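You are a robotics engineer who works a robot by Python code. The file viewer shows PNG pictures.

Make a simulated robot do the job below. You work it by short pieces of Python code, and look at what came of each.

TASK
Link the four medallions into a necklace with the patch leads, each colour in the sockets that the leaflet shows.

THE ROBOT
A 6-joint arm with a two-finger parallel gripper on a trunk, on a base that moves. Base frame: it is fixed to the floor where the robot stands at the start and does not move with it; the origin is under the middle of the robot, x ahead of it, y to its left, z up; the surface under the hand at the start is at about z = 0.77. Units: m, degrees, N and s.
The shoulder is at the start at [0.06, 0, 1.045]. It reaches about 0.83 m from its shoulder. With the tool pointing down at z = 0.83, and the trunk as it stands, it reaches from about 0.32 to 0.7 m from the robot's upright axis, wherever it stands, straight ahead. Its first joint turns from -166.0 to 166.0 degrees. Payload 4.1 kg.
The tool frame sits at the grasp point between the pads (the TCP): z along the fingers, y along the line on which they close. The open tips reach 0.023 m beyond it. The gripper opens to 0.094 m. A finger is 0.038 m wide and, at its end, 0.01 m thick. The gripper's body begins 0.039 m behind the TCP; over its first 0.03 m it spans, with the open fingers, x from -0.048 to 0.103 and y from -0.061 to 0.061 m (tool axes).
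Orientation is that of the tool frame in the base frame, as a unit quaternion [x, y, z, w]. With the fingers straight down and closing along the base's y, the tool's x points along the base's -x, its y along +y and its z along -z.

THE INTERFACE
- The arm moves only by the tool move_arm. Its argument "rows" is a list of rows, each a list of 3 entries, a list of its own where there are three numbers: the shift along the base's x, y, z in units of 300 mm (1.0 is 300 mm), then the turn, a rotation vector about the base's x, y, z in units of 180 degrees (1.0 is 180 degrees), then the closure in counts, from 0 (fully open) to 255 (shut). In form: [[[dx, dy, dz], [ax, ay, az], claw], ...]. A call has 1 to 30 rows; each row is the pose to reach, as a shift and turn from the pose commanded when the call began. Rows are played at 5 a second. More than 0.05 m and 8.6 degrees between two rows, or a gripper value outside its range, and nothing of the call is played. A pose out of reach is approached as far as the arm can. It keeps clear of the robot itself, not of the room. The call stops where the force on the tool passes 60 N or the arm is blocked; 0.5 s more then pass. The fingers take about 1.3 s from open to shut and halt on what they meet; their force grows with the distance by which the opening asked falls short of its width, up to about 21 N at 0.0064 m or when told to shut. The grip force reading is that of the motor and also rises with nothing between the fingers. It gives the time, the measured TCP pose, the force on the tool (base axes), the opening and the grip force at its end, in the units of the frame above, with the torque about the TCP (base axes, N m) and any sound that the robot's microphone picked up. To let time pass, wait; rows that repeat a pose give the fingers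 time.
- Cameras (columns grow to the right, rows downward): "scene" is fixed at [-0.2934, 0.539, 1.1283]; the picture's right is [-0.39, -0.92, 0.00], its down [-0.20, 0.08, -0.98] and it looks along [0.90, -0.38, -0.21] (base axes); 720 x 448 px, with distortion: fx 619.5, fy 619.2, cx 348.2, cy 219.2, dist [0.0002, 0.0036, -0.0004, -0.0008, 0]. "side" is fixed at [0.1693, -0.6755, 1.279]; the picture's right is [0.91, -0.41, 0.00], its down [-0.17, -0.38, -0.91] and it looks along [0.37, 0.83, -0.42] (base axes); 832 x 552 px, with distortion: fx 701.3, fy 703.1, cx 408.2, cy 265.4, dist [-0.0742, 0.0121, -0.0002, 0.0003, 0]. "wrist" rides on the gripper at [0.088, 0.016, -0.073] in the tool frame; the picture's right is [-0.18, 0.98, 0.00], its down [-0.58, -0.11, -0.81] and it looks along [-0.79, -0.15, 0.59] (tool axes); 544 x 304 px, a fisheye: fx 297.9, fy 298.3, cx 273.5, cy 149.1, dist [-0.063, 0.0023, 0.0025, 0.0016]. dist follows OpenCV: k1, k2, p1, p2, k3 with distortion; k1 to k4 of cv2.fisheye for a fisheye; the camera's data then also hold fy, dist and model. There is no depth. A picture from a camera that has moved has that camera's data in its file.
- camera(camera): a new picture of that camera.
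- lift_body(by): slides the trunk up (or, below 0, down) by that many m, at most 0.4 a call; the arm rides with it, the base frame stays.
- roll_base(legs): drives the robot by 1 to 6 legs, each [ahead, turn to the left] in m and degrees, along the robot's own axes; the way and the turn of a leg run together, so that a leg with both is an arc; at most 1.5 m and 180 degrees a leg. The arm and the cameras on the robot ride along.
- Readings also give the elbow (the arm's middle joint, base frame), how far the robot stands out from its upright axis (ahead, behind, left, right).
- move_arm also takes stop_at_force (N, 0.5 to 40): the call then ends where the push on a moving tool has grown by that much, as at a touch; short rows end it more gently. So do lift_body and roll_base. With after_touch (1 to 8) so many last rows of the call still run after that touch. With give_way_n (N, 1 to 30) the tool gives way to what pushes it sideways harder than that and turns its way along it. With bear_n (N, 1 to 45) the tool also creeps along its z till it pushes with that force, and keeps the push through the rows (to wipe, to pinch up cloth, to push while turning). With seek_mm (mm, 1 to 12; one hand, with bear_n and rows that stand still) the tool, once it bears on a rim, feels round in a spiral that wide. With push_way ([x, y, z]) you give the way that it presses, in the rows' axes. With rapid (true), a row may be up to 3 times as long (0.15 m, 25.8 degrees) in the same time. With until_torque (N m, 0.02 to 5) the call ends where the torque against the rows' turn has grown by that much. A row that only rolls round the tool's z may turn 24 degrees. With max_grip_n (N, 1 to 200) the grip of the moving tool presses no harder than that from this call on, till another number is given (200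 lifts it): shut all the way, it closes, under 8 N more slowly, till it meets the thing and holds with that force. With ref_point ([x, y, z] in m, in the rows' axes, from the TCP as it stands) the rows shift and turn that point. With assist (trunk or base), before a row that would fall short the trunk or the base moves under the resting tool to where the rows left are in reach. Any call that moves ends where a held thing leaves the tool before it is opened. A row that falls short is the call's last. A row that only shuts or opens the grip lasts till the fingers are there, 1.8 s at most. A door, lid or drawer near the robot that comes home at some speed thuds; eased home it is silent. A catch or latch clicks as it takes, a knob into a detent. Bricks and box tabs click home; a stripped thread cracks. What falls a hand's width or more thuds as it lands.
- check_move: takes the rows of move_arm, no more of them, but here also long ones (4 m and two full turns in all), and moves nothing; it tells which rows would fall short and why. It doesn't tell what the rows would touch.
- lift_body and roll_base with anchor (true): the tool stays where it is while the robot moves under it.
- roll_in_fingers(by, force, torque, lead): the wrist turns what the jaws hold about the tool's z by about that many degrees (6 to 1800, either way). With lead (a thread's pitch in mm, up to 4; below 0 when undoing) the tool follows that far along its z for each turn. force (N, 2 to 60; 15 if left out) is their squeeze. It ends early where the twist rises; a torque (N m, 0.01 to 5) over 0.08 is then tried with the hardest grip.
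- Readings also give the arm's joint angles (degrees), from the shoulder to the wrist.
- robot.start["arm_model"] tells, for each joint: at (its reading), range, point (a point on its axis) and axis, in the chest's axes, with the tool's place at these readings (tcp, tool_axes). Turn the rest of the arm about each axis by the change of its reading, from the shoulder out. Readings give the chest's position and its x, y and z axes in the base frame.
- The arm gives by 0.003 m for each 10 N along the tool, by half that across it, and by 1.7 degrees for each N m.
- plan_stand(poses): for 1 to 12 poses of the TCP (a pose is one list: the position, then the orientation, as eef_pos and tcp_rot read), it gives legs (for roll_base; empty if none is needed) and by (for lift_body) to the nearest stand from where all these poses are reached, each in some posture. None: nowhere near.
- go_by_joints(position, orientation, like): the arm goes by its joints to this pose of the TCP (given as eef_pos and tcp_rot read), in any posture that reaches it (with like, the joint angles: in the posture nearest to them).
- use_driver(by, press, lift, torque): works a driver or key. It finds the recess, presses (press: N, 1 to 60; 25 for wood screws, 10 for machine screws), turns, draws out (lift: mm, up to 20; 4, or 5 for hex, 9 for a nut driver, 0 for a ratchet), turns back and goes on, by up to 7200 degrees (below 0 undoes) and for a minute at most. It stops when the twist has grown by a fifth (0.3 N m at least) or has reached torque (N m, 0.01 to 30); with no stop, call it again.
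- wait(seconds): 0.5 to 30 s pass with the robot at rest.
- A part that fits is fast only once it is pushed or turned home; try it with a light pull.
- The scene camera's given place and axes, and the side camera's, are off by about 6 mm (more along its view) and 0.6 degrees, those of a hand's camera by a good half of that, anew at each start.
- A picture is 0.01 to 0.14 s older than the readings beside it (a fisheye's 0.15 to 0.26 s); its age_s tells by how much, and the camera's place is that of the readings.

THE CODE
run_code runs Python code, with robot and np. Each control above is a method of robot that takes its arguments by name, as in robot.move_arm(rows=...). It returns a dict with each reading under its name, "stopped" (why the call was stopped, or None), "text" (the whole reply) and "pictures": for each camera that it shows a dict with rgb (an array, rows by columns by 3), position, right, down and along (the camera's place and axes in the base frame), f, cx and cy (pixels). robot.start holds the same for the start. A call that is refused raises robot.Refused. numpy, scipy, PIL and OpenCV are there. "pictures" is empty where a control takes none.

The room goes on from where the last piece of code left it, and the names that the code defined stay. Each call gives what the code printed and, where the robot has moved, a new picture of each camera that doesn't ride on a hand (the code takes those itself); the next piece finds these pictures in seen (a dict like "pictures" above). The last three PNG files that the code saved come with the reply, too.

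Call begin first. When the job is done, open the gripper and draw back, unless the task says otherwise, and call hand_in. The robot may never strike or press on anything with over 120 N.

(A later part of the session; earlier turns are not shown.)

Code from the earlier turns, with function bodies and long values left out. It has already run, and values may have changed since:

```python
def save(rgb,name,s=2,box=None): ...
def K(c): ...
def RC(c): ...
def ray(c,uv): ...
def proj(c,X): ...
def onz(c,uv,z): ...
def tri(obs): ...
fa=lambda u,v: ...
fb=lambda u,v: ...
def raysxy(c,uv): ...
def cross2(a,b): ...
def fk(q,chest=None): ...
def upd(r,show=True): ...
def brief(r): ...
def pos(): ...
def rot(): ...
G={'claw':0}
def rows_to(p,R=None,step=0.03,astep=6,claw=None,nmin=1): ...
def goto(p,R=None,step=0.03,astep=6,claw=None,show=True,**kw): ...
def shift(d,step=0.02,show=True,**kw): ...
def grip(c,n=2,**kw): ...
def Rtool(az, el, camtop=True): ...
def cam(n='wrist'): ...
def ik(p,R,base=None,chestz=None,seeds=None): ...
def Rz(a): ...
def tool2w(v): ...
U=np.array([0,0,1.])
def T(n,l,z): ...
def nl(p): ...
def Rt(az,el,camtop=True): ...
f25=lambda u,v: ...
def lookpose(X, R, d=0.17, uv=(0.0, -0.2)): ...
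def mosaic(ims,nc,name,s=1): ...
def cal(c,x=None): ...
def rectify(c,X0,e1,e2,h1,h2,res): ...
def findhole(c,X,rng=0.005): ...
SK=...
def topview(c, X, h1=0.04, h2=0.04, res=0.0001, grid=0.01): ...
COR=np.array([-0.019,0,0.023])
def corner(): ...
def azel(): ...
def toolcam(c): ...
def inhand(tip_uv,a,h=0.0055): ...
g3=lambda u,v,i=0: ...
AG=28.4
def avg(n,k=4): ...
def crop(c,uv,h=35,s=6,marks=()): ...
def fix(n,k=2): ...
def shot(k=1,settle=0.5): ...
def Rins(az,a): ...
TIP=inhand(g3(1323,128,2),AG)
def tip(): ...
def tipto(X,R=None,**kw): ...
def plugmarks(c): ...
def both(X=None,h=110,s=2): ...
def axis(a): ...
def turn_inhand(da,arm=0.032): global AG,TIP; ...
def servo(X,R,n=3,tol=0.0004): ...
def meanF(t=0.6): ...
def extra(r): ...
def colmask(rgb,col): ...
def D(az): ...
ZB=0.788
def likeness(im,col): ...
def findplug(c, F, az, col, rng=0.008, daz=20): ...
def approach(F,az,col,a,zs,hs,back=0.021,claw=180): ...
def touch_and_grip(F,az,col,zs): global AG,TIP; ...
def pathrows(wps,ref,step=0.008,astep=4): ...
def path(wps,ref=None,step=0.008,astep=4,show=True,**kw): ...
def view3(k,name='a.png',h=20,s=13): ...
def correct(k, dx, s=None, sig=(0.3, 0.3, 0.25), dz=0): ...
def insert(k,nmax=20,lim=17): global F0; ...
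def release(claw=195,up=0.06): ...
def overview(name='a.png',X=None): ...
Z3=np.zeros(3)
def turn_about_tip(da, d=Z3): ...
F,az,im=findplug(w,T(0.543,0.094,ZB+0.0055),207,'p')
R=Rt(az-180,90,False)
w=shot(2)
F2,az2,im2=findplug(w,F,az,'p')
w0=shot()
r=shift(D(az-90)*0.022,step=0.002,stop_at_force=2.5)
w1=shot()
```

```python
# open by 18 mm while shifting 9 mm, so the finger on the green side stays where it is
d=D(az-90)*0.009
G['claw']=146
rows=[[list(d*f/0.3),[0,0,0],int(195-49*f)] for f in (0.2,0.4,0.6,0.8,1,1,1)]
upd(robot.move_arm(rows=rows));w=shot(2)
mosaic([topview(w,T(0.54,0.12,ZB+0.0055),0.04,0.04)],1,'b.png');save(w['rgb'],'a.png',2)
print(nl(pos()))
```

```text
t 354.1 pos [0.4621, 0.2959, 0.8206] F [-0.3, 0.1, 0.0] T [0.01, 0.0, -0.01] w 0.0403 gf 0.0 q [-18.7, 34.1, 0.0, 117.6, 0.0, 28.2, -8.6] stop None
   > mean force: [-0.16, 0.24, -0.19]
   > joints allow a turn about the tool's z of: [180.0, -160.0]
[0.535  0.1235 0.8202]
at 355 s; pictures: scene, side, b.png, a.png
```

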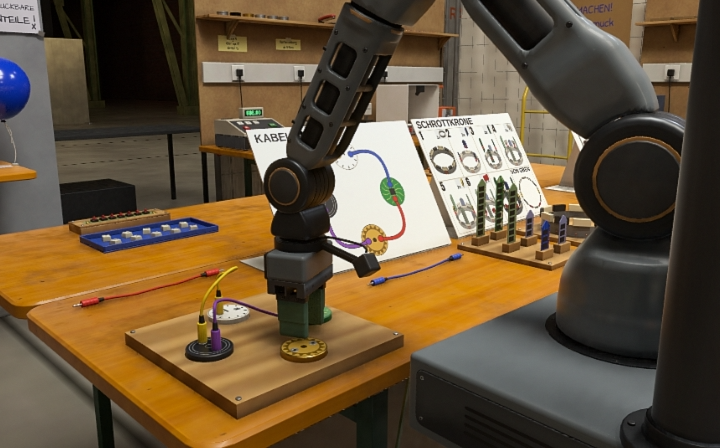

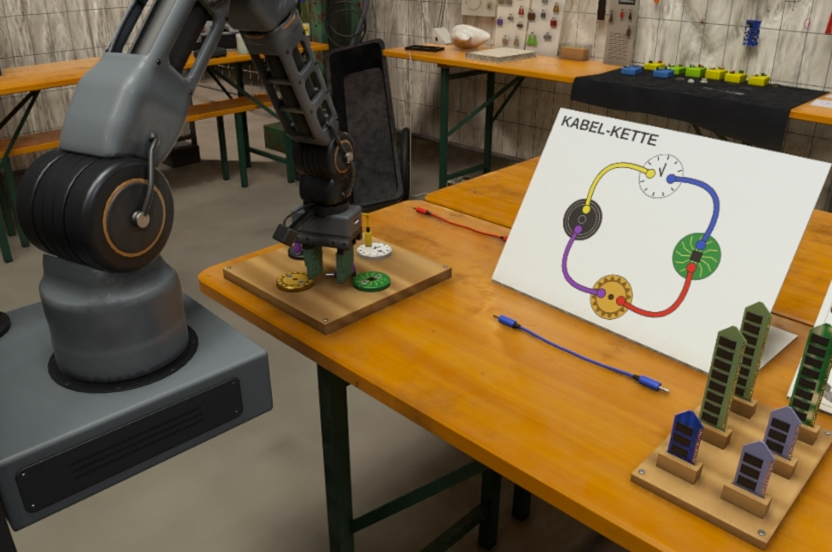

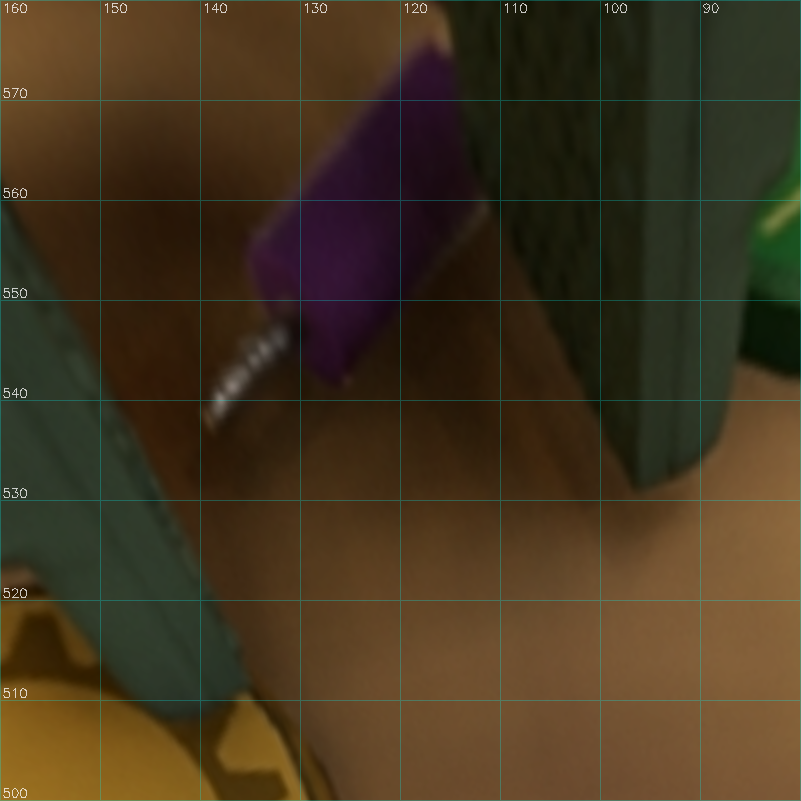

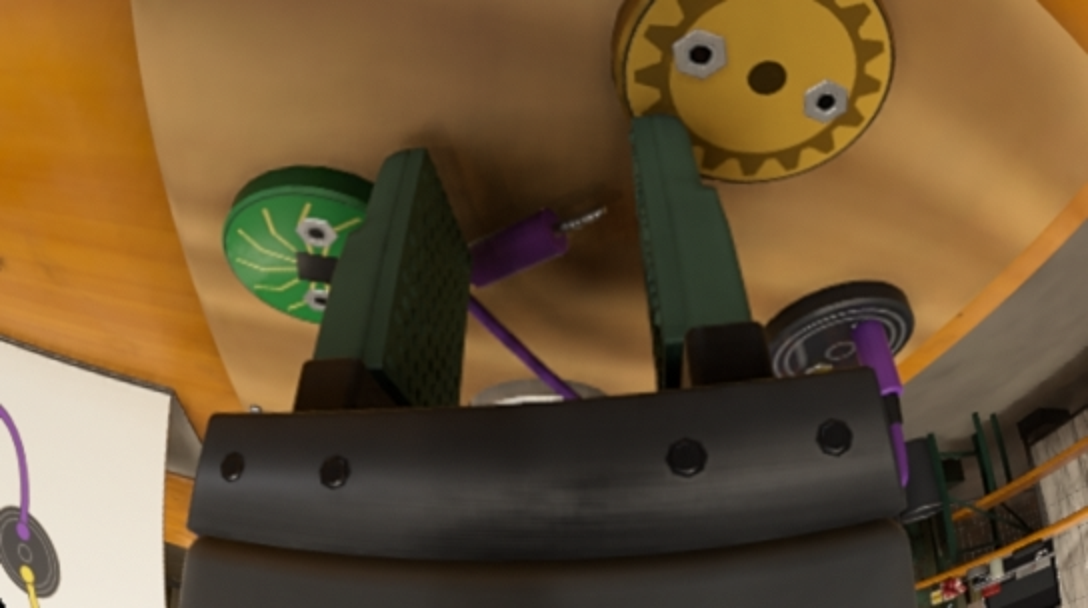

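```python
shift([0,0,0.10],step=0.012,show=False)
G['claw']=0
Rp=Rt(143,35)
print(ik(T(0.563,0.119,ZB)-Rp@COR,Rp))
r=path([(T(0.55,0.11,0.95),Rt(-37,100,False)),(T(0.563,0.119,0.90)-Rp@COR,Rp)],Z3,step=0.02,astep=5)
w=shot(2)
mosaic([topview(w,T(0.57,0.12,ZB+0.0055),0.05,0.05)],1,'b.png');save(w['rgb'],'a.png',2)
overview('c.png')
```

```text
[array([-3.5, 60.6,  0. , 81. , 31.9, 86.6, 23.6]), array([  -3.5,   60.6,    0. ,   80.9, -148.1,  -86.6, -156.4])]
t 361.9 pos [0.4977, 0.2988, 0.9294] F [-0.5, -0.4, 0.1] T [-0.02, -0.04, 0.03] w 0.0937 gf 0.1 q [-3.4, 46.7, 0.0, 84.8, 32.0, 95.3, 29.2] stop None
   > joints allow a turn about the tool's z of: [140.0, -200.0]
at 362 s; pictures: scene, side, b.png, a.png, c.png
```

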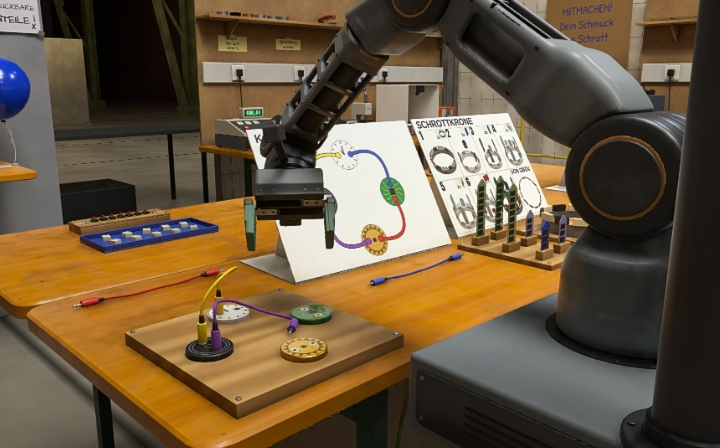

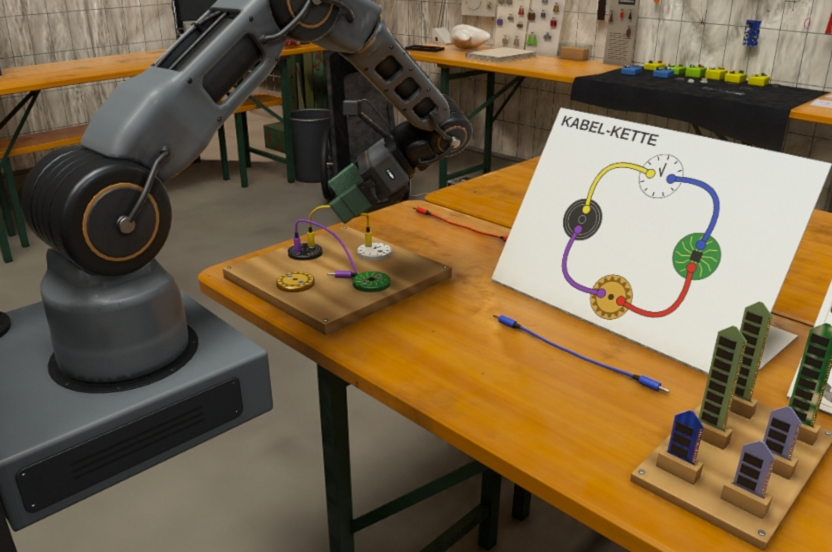

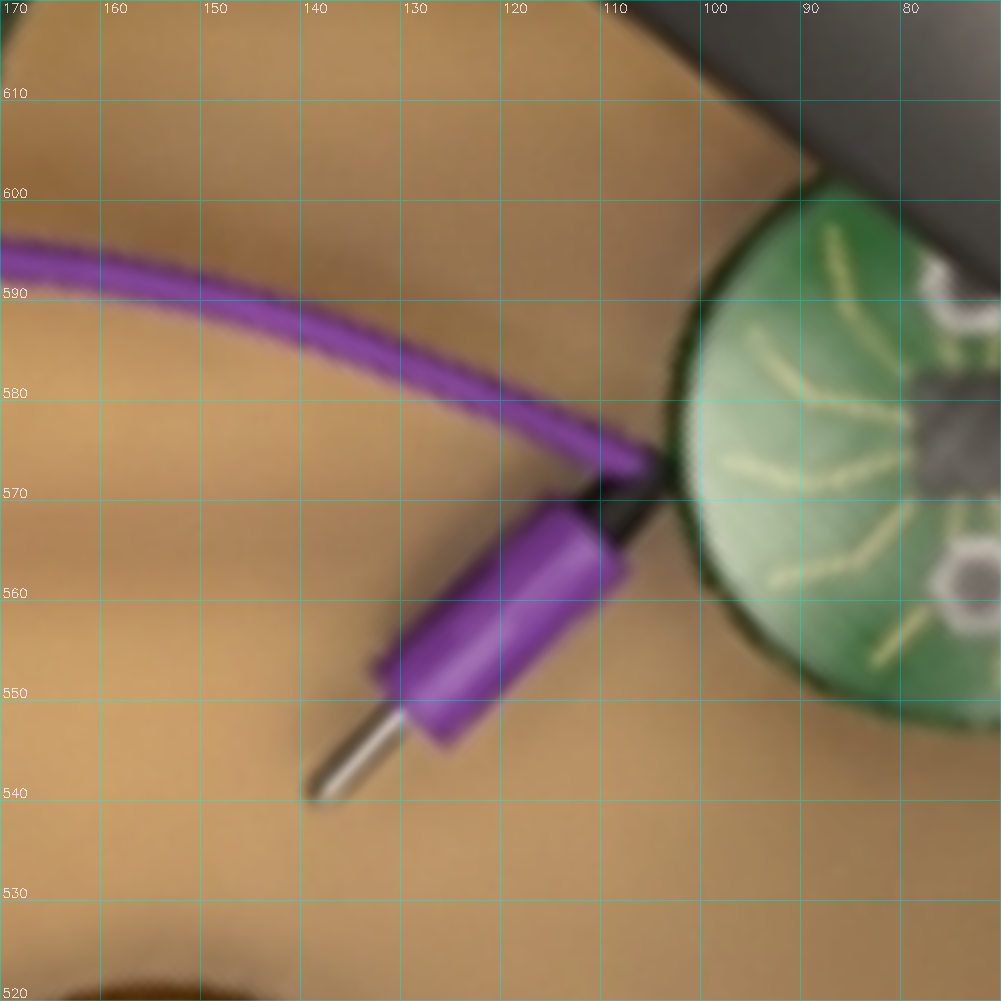

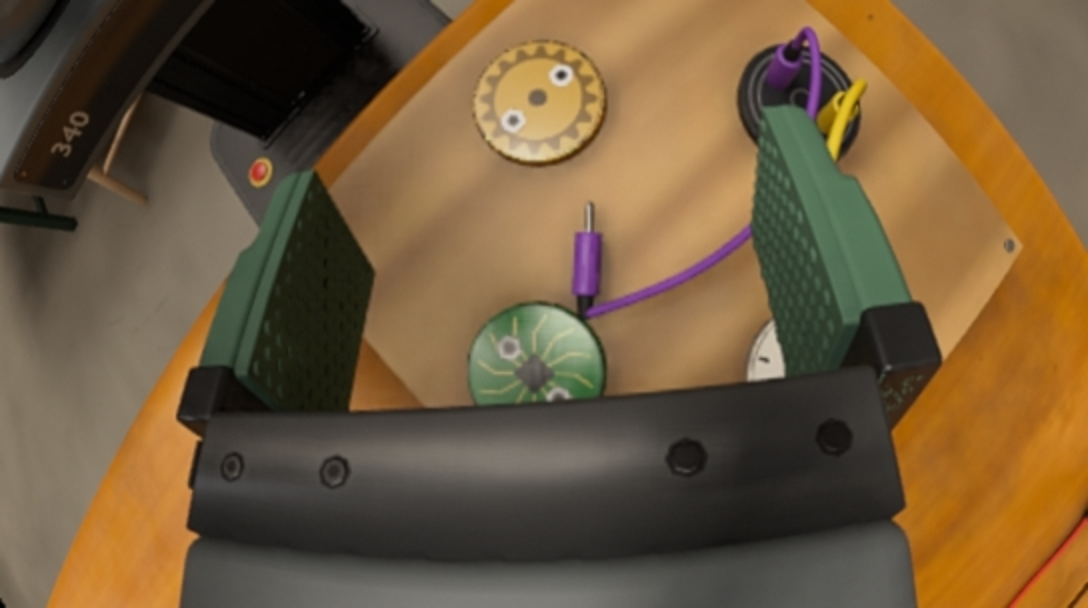

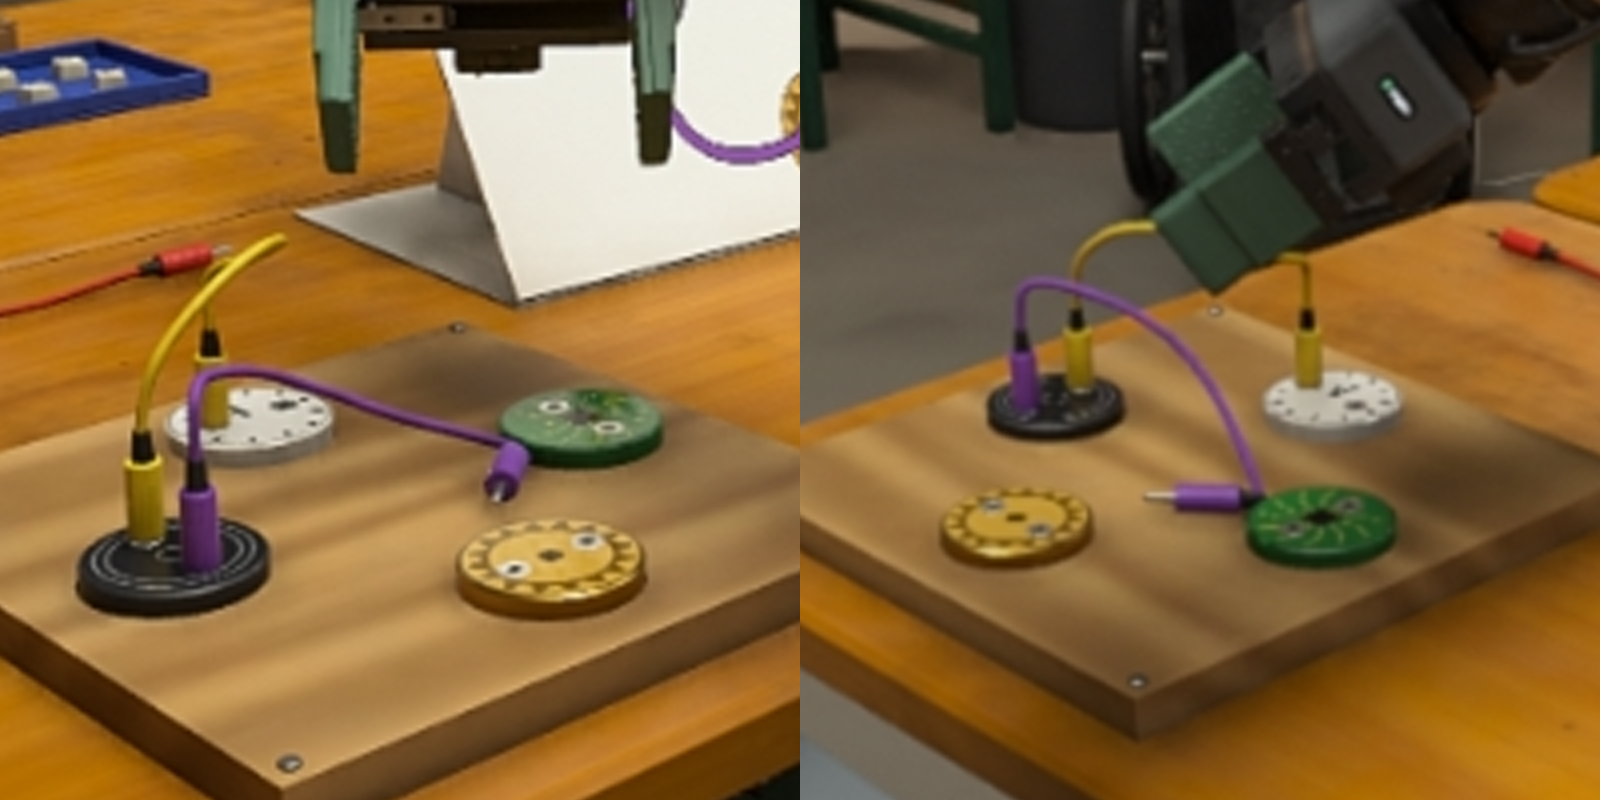

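```python
F,az,im=findplug(w,T(0.549,0.129,ZB+0.0055),133,'p')
F,az=approach(F,az,'p',35,ZB,(0.05,0.022,0.012,0.007),back=0.0205,claw=192)
overview('c.png')
```

```text
plug front [0.5489 0.1297 0.7935] az 134.0 score 0.91
plug front [0.5494 0.1308 0.7935] az 134.0 score 0.93
  corner behind front 20.3, lateral 0.6, height 50.1 [134.05  34.67   0.18]
plug front [0.549  0.1307 0.7935] az 134.0 score 0.93
  corner behind front 20.5, lateral -0.5, height 22.5 [133.91  35.17   0.15]
plug front [0.5492 0.1311 0.7935] az 134.0 score 0.93
  corner behind front 20.6, lateral 0.7, height 12.7 [133.91  35.22   0.22]
plug front [0.5492 0.1311 0.7935] az 134.0 score 0.93
  corner behind front 20.4, lateral -0.4, height 7.4 [133.89  34.75  -0.12]
at 370 s; pictures: scene, side, a.png, c.png
```

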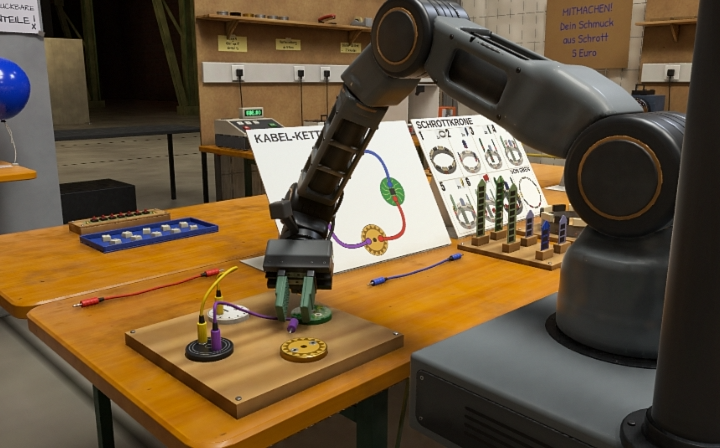

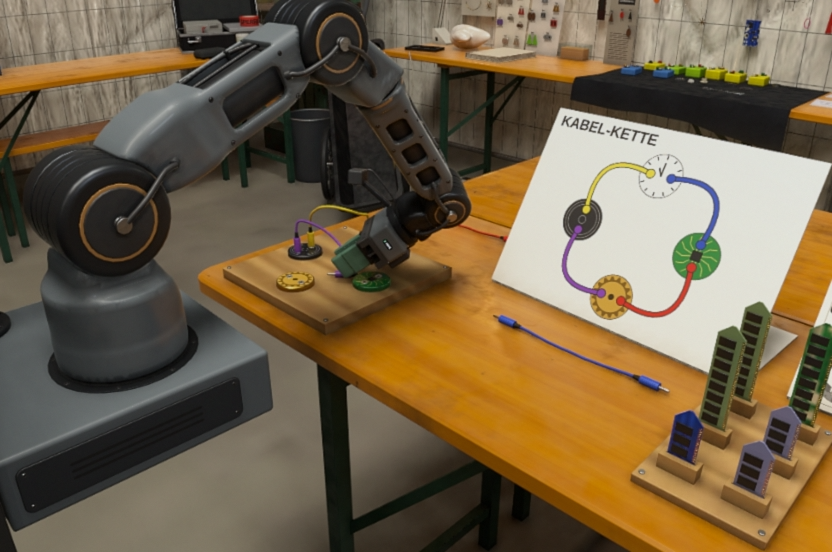

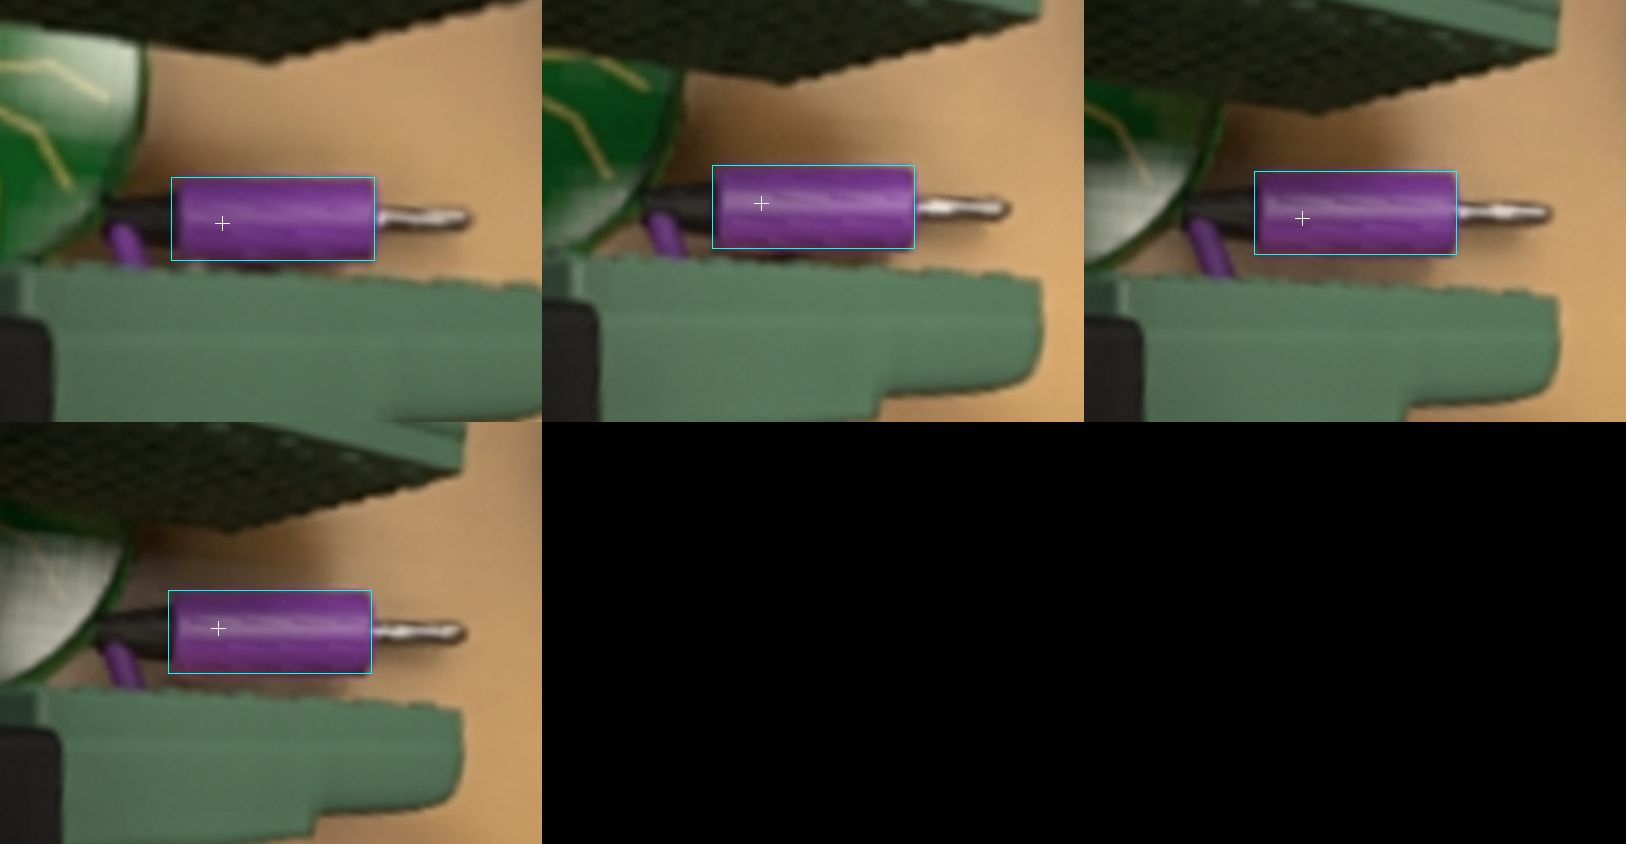

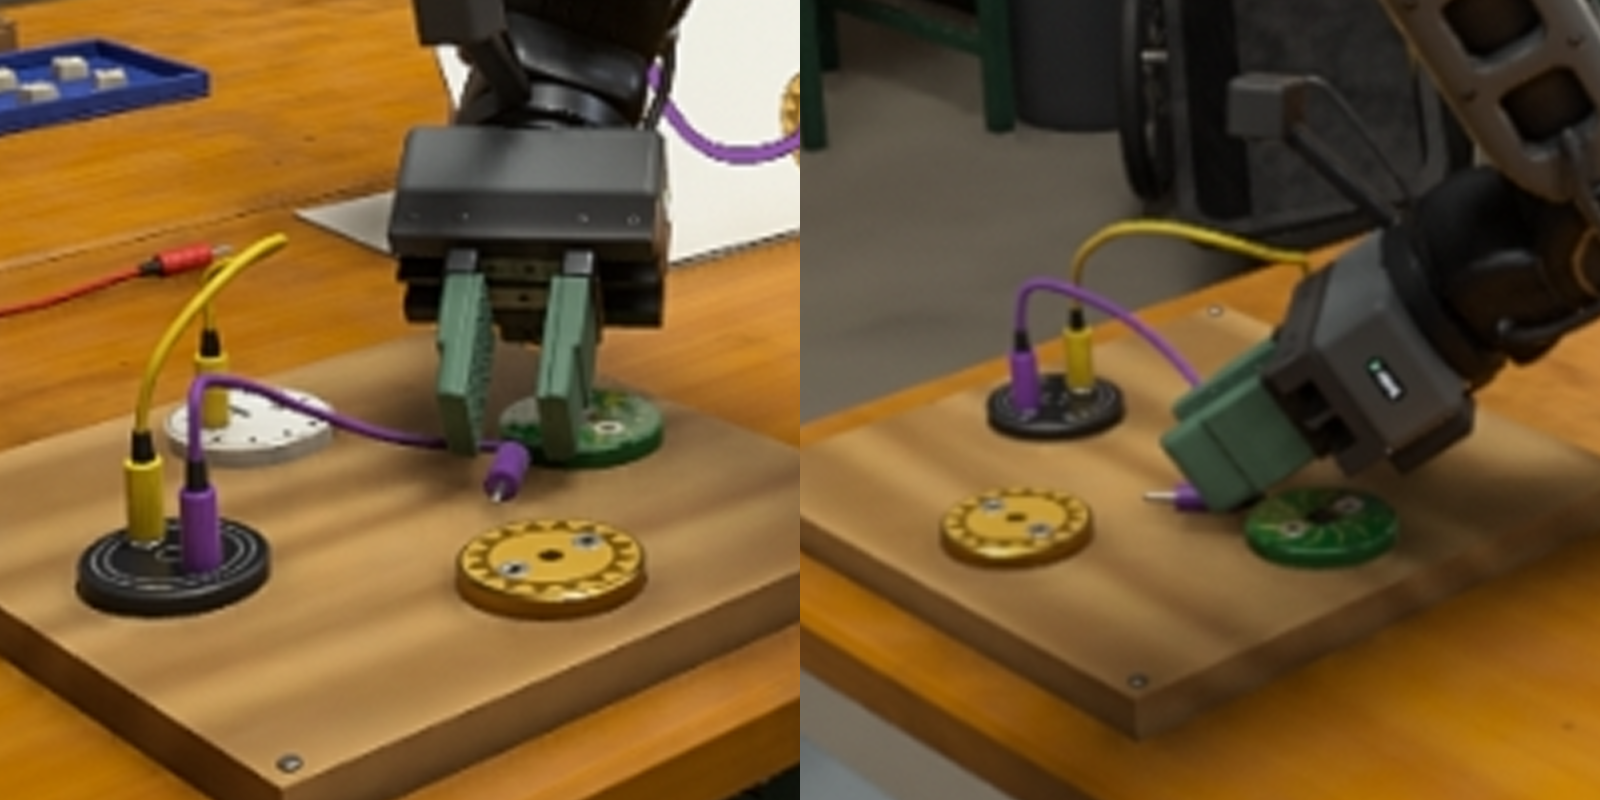

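```python
print(touch_and_grip(F,az,'p',ZB))
overview('c.png')
```

```text
touch corner h -1.2
plug front [0.5495 0.1322 0.7935] az 134.0 score 0.94
  corner behind front 19.5, lateral -0.5 [133.88  34.76  -0.08]
t 375.3 pos [0.4979, 0.294, 0.8165] F [-0.4, 0.4, 1.4] T [0.02, -0.02, -0.01] w 0.0108 gf 20.9 q [-1.2, 58.5, 0.0, 85.9, 37.3, 82.1, 25.5] stop None
   > mean force: [0.02, 0.0, 0.65]
   > joints allow a turn about the tool's z of: [140.0, -190.0]
TIP [0.0035 0.     0.0458] 34.76 width 0.0107
True
at 377 s; pictures: scene, side, a.png, c.png
```

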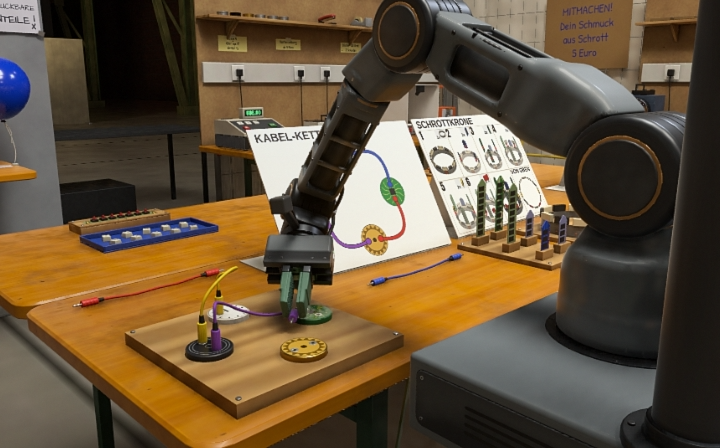

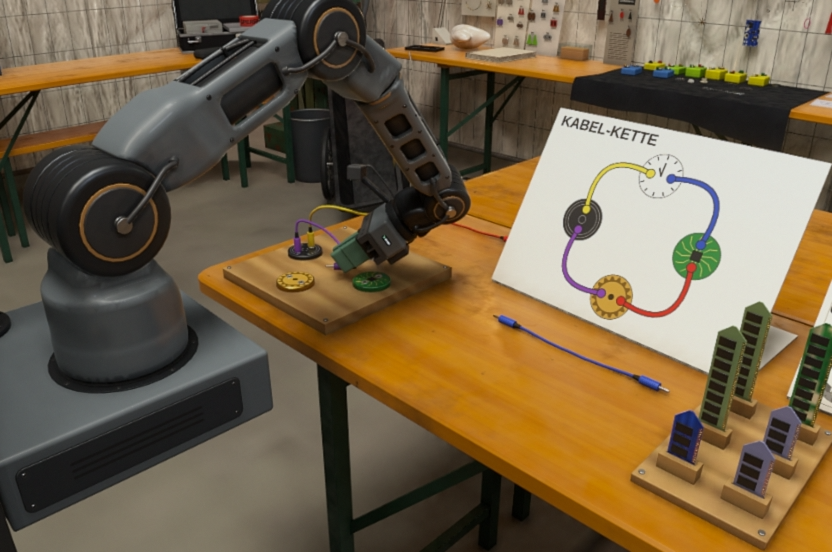

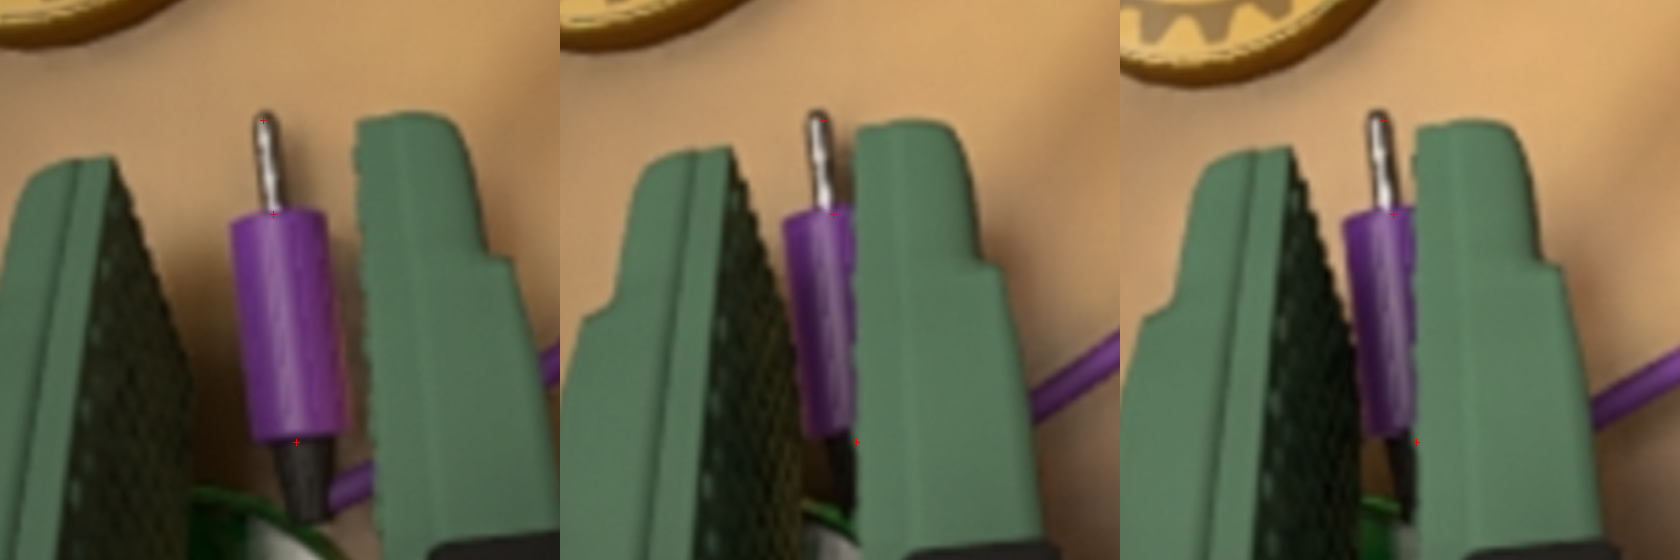

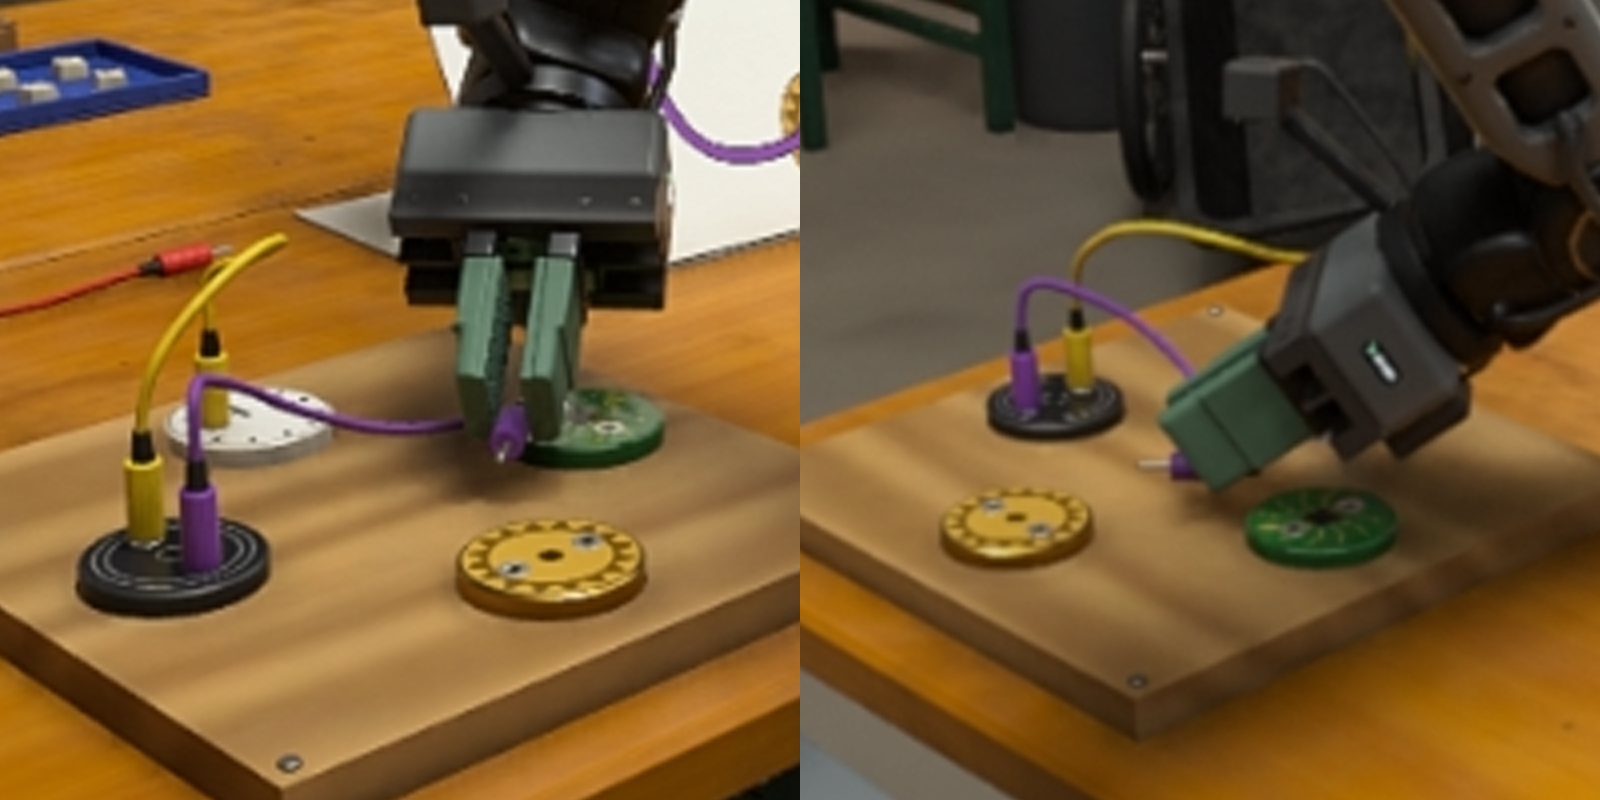

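```python
TIP=TIP+axis(AG)*0.001
r=path([(T(0.51,0.16,0.835),Rt(134,48)),(T(0.49,0.17,0.825),Rins(314,AG))],step=0.006,astep=3,stop_at_force=4)
w=shot()
path([(SK['oL']+U*0.010,Rins(314,AG))],step=0.004,stop_at_force=4,show=False);w=shot()
path([(SK['oL']+U*0.003,Rins(314,AG))],step=0.003,stop_at_force=3,show=False)
view3('oL')
overview('c.png')
```

```text
t 385.6 pos [0.384, 0.3337, 0.8675] F [-0.5, -0.4, 0.0] T [-0.04, -0.02, -0.02] w 0.0108 gf 21.1 q [-46.9, 27.6, 0.0, 126.1, -55.8, 43.5, 140.3] stop None
   > joints allow a turn about the tool's z of: [30.0, -310.0]
tip-socket by readings [-0.4  2.   1.7] [-45.56  55.36   0.2 ]
at 390 s; pictures: scene, side, a.png, c.png
```

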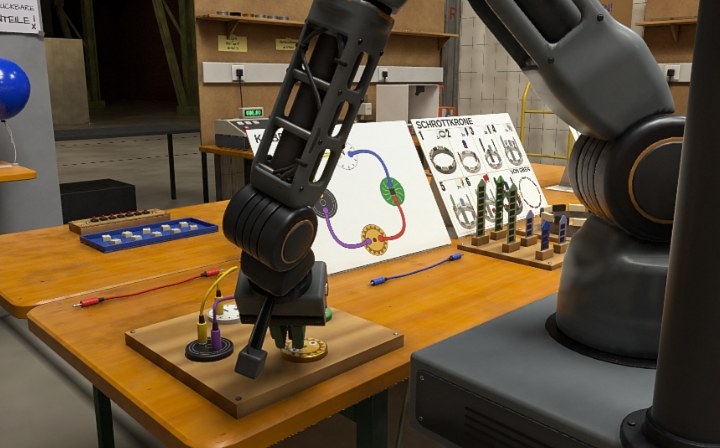

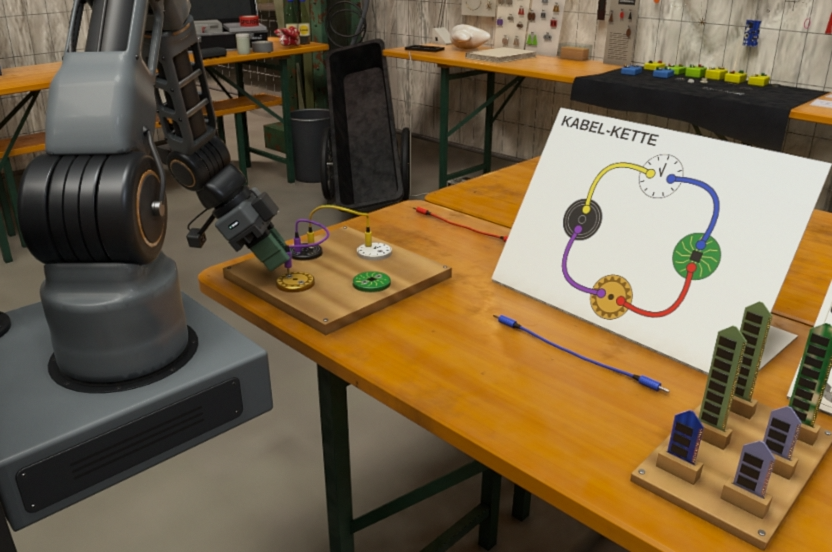

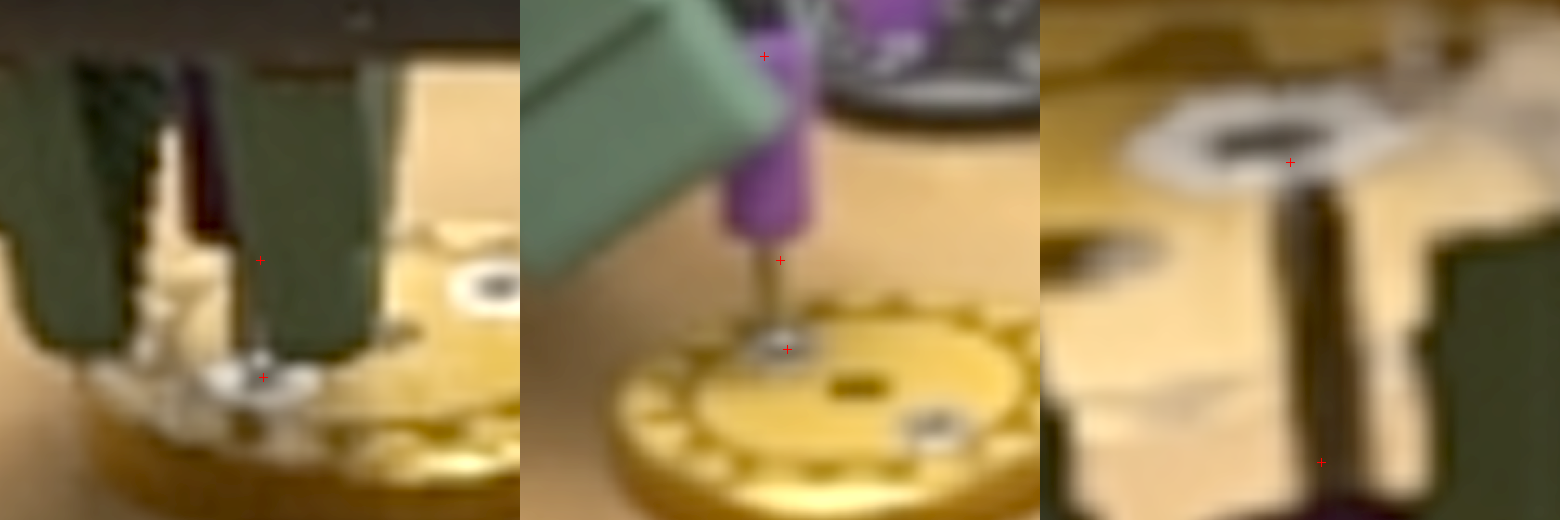

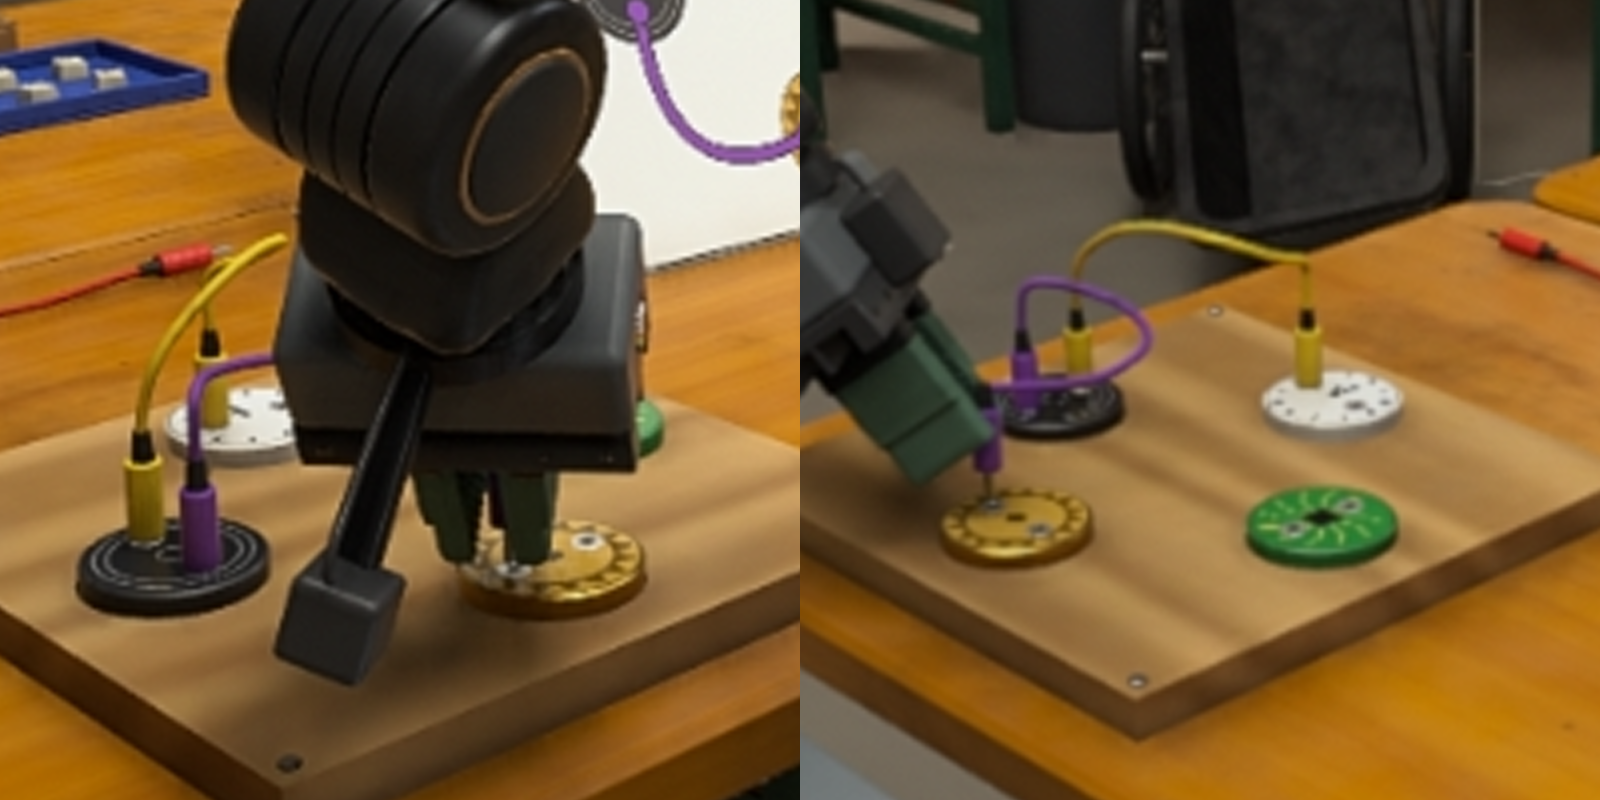

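```python
turn_inhand(4.0)
w=shot()
path([(SK['oL']+U*0.007,Rins(296,AG))],step=0.003,astep=2,stop_at_force=3,show=False);w=shot()
path([(SK['oL']+U*0.003,Rins(296,AG))],step=0.003,stop_at_force=3,show=False)
view3('oL')
overview('c.png')
```

```text
tip-socket by readings [0.9 1.5 4.5] [-64.09  51.06  -0.12]
at 395 s; pictures: scene, side, a.png, c.png
```

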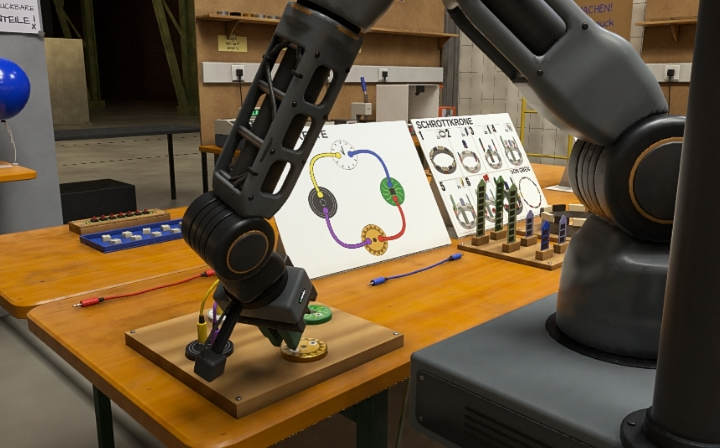

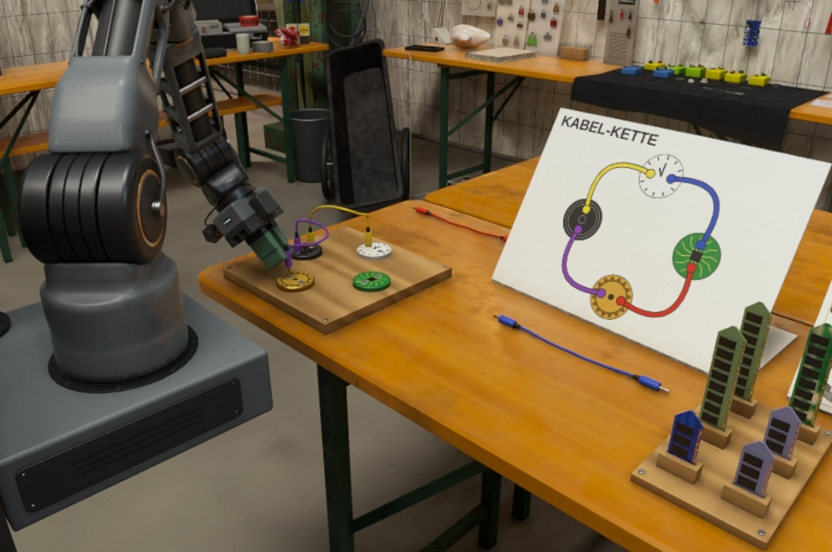

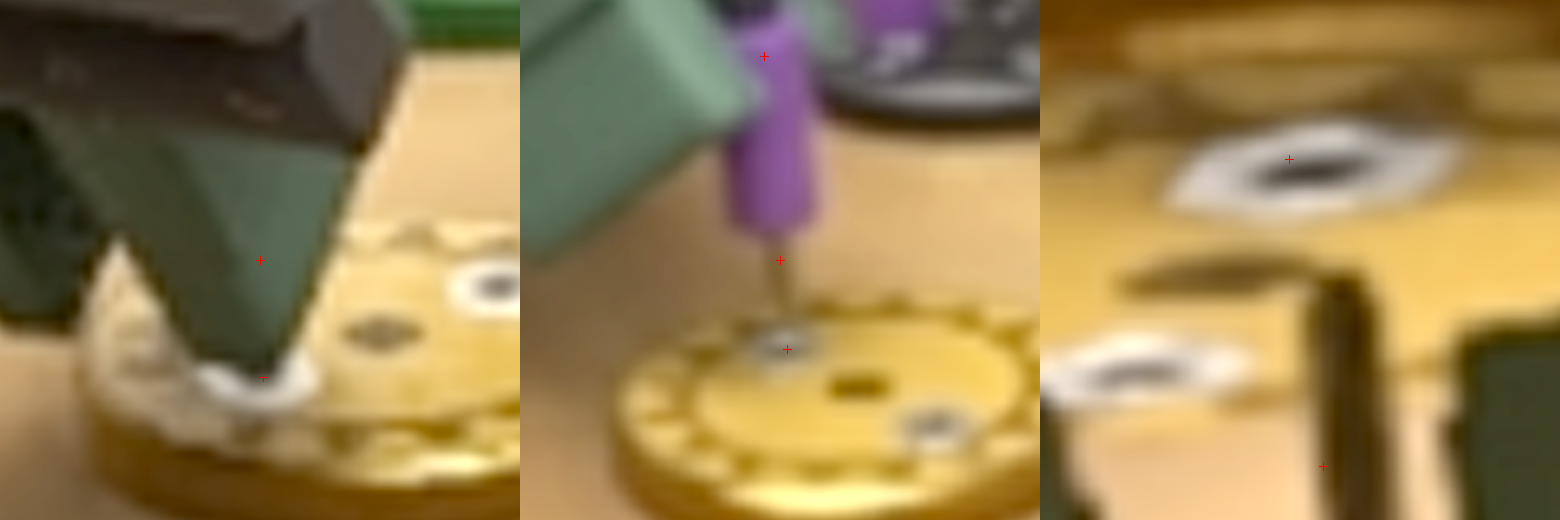

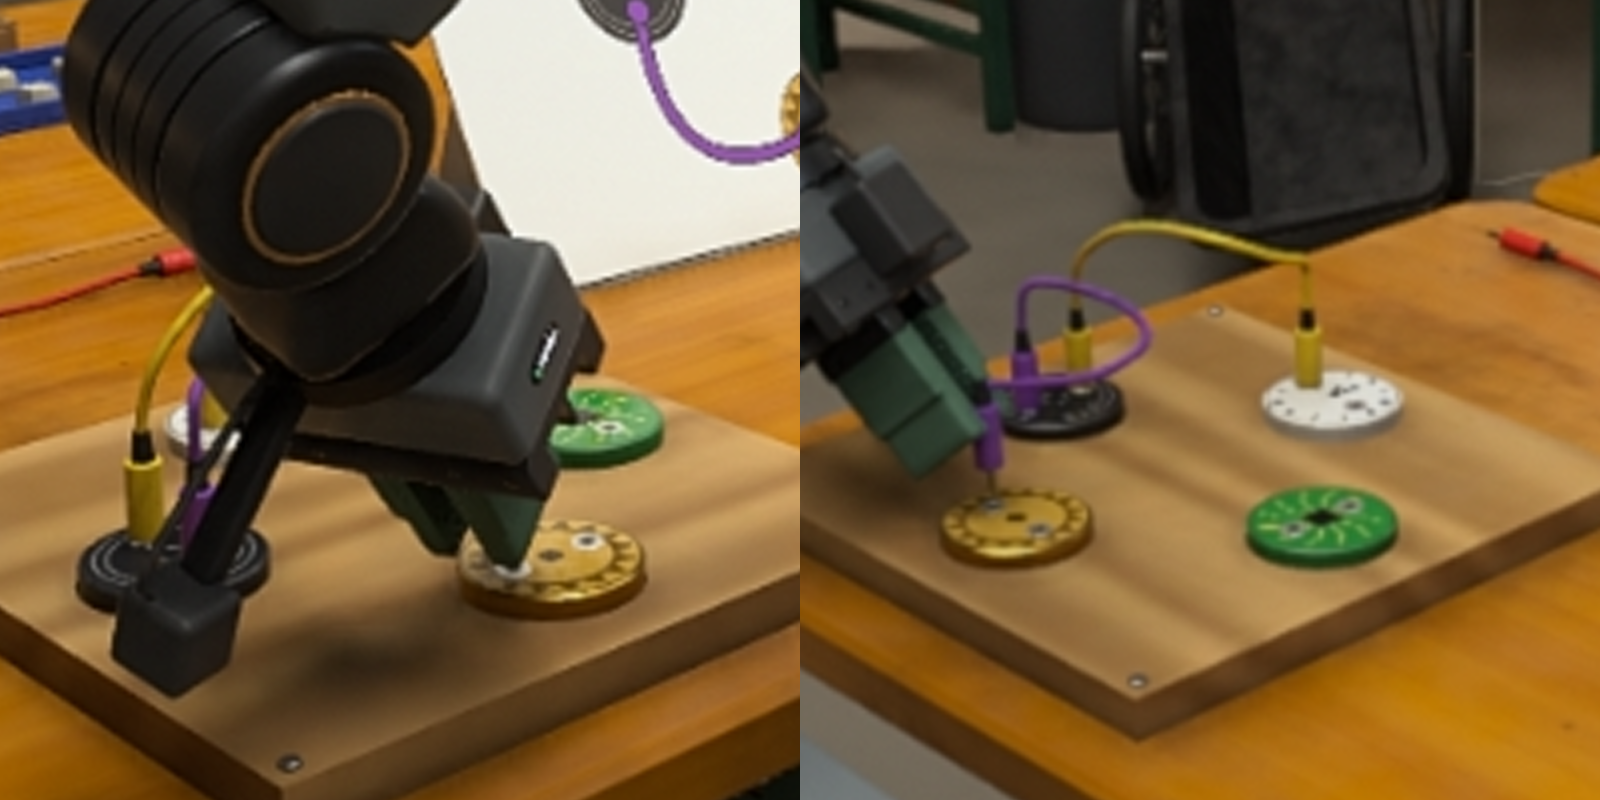

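```python
correct('oL',(None,-1,-19),dz=-0.002)
view3('oL')
```

```text
shift mm [-0.5346 -0.6039] res [ 0. -0.]
tip-socket by readings [-0.6  1.4  0.8] [-64.22  51.04  -0.18]
at 396 s; pictures: scene, side, a.png
```

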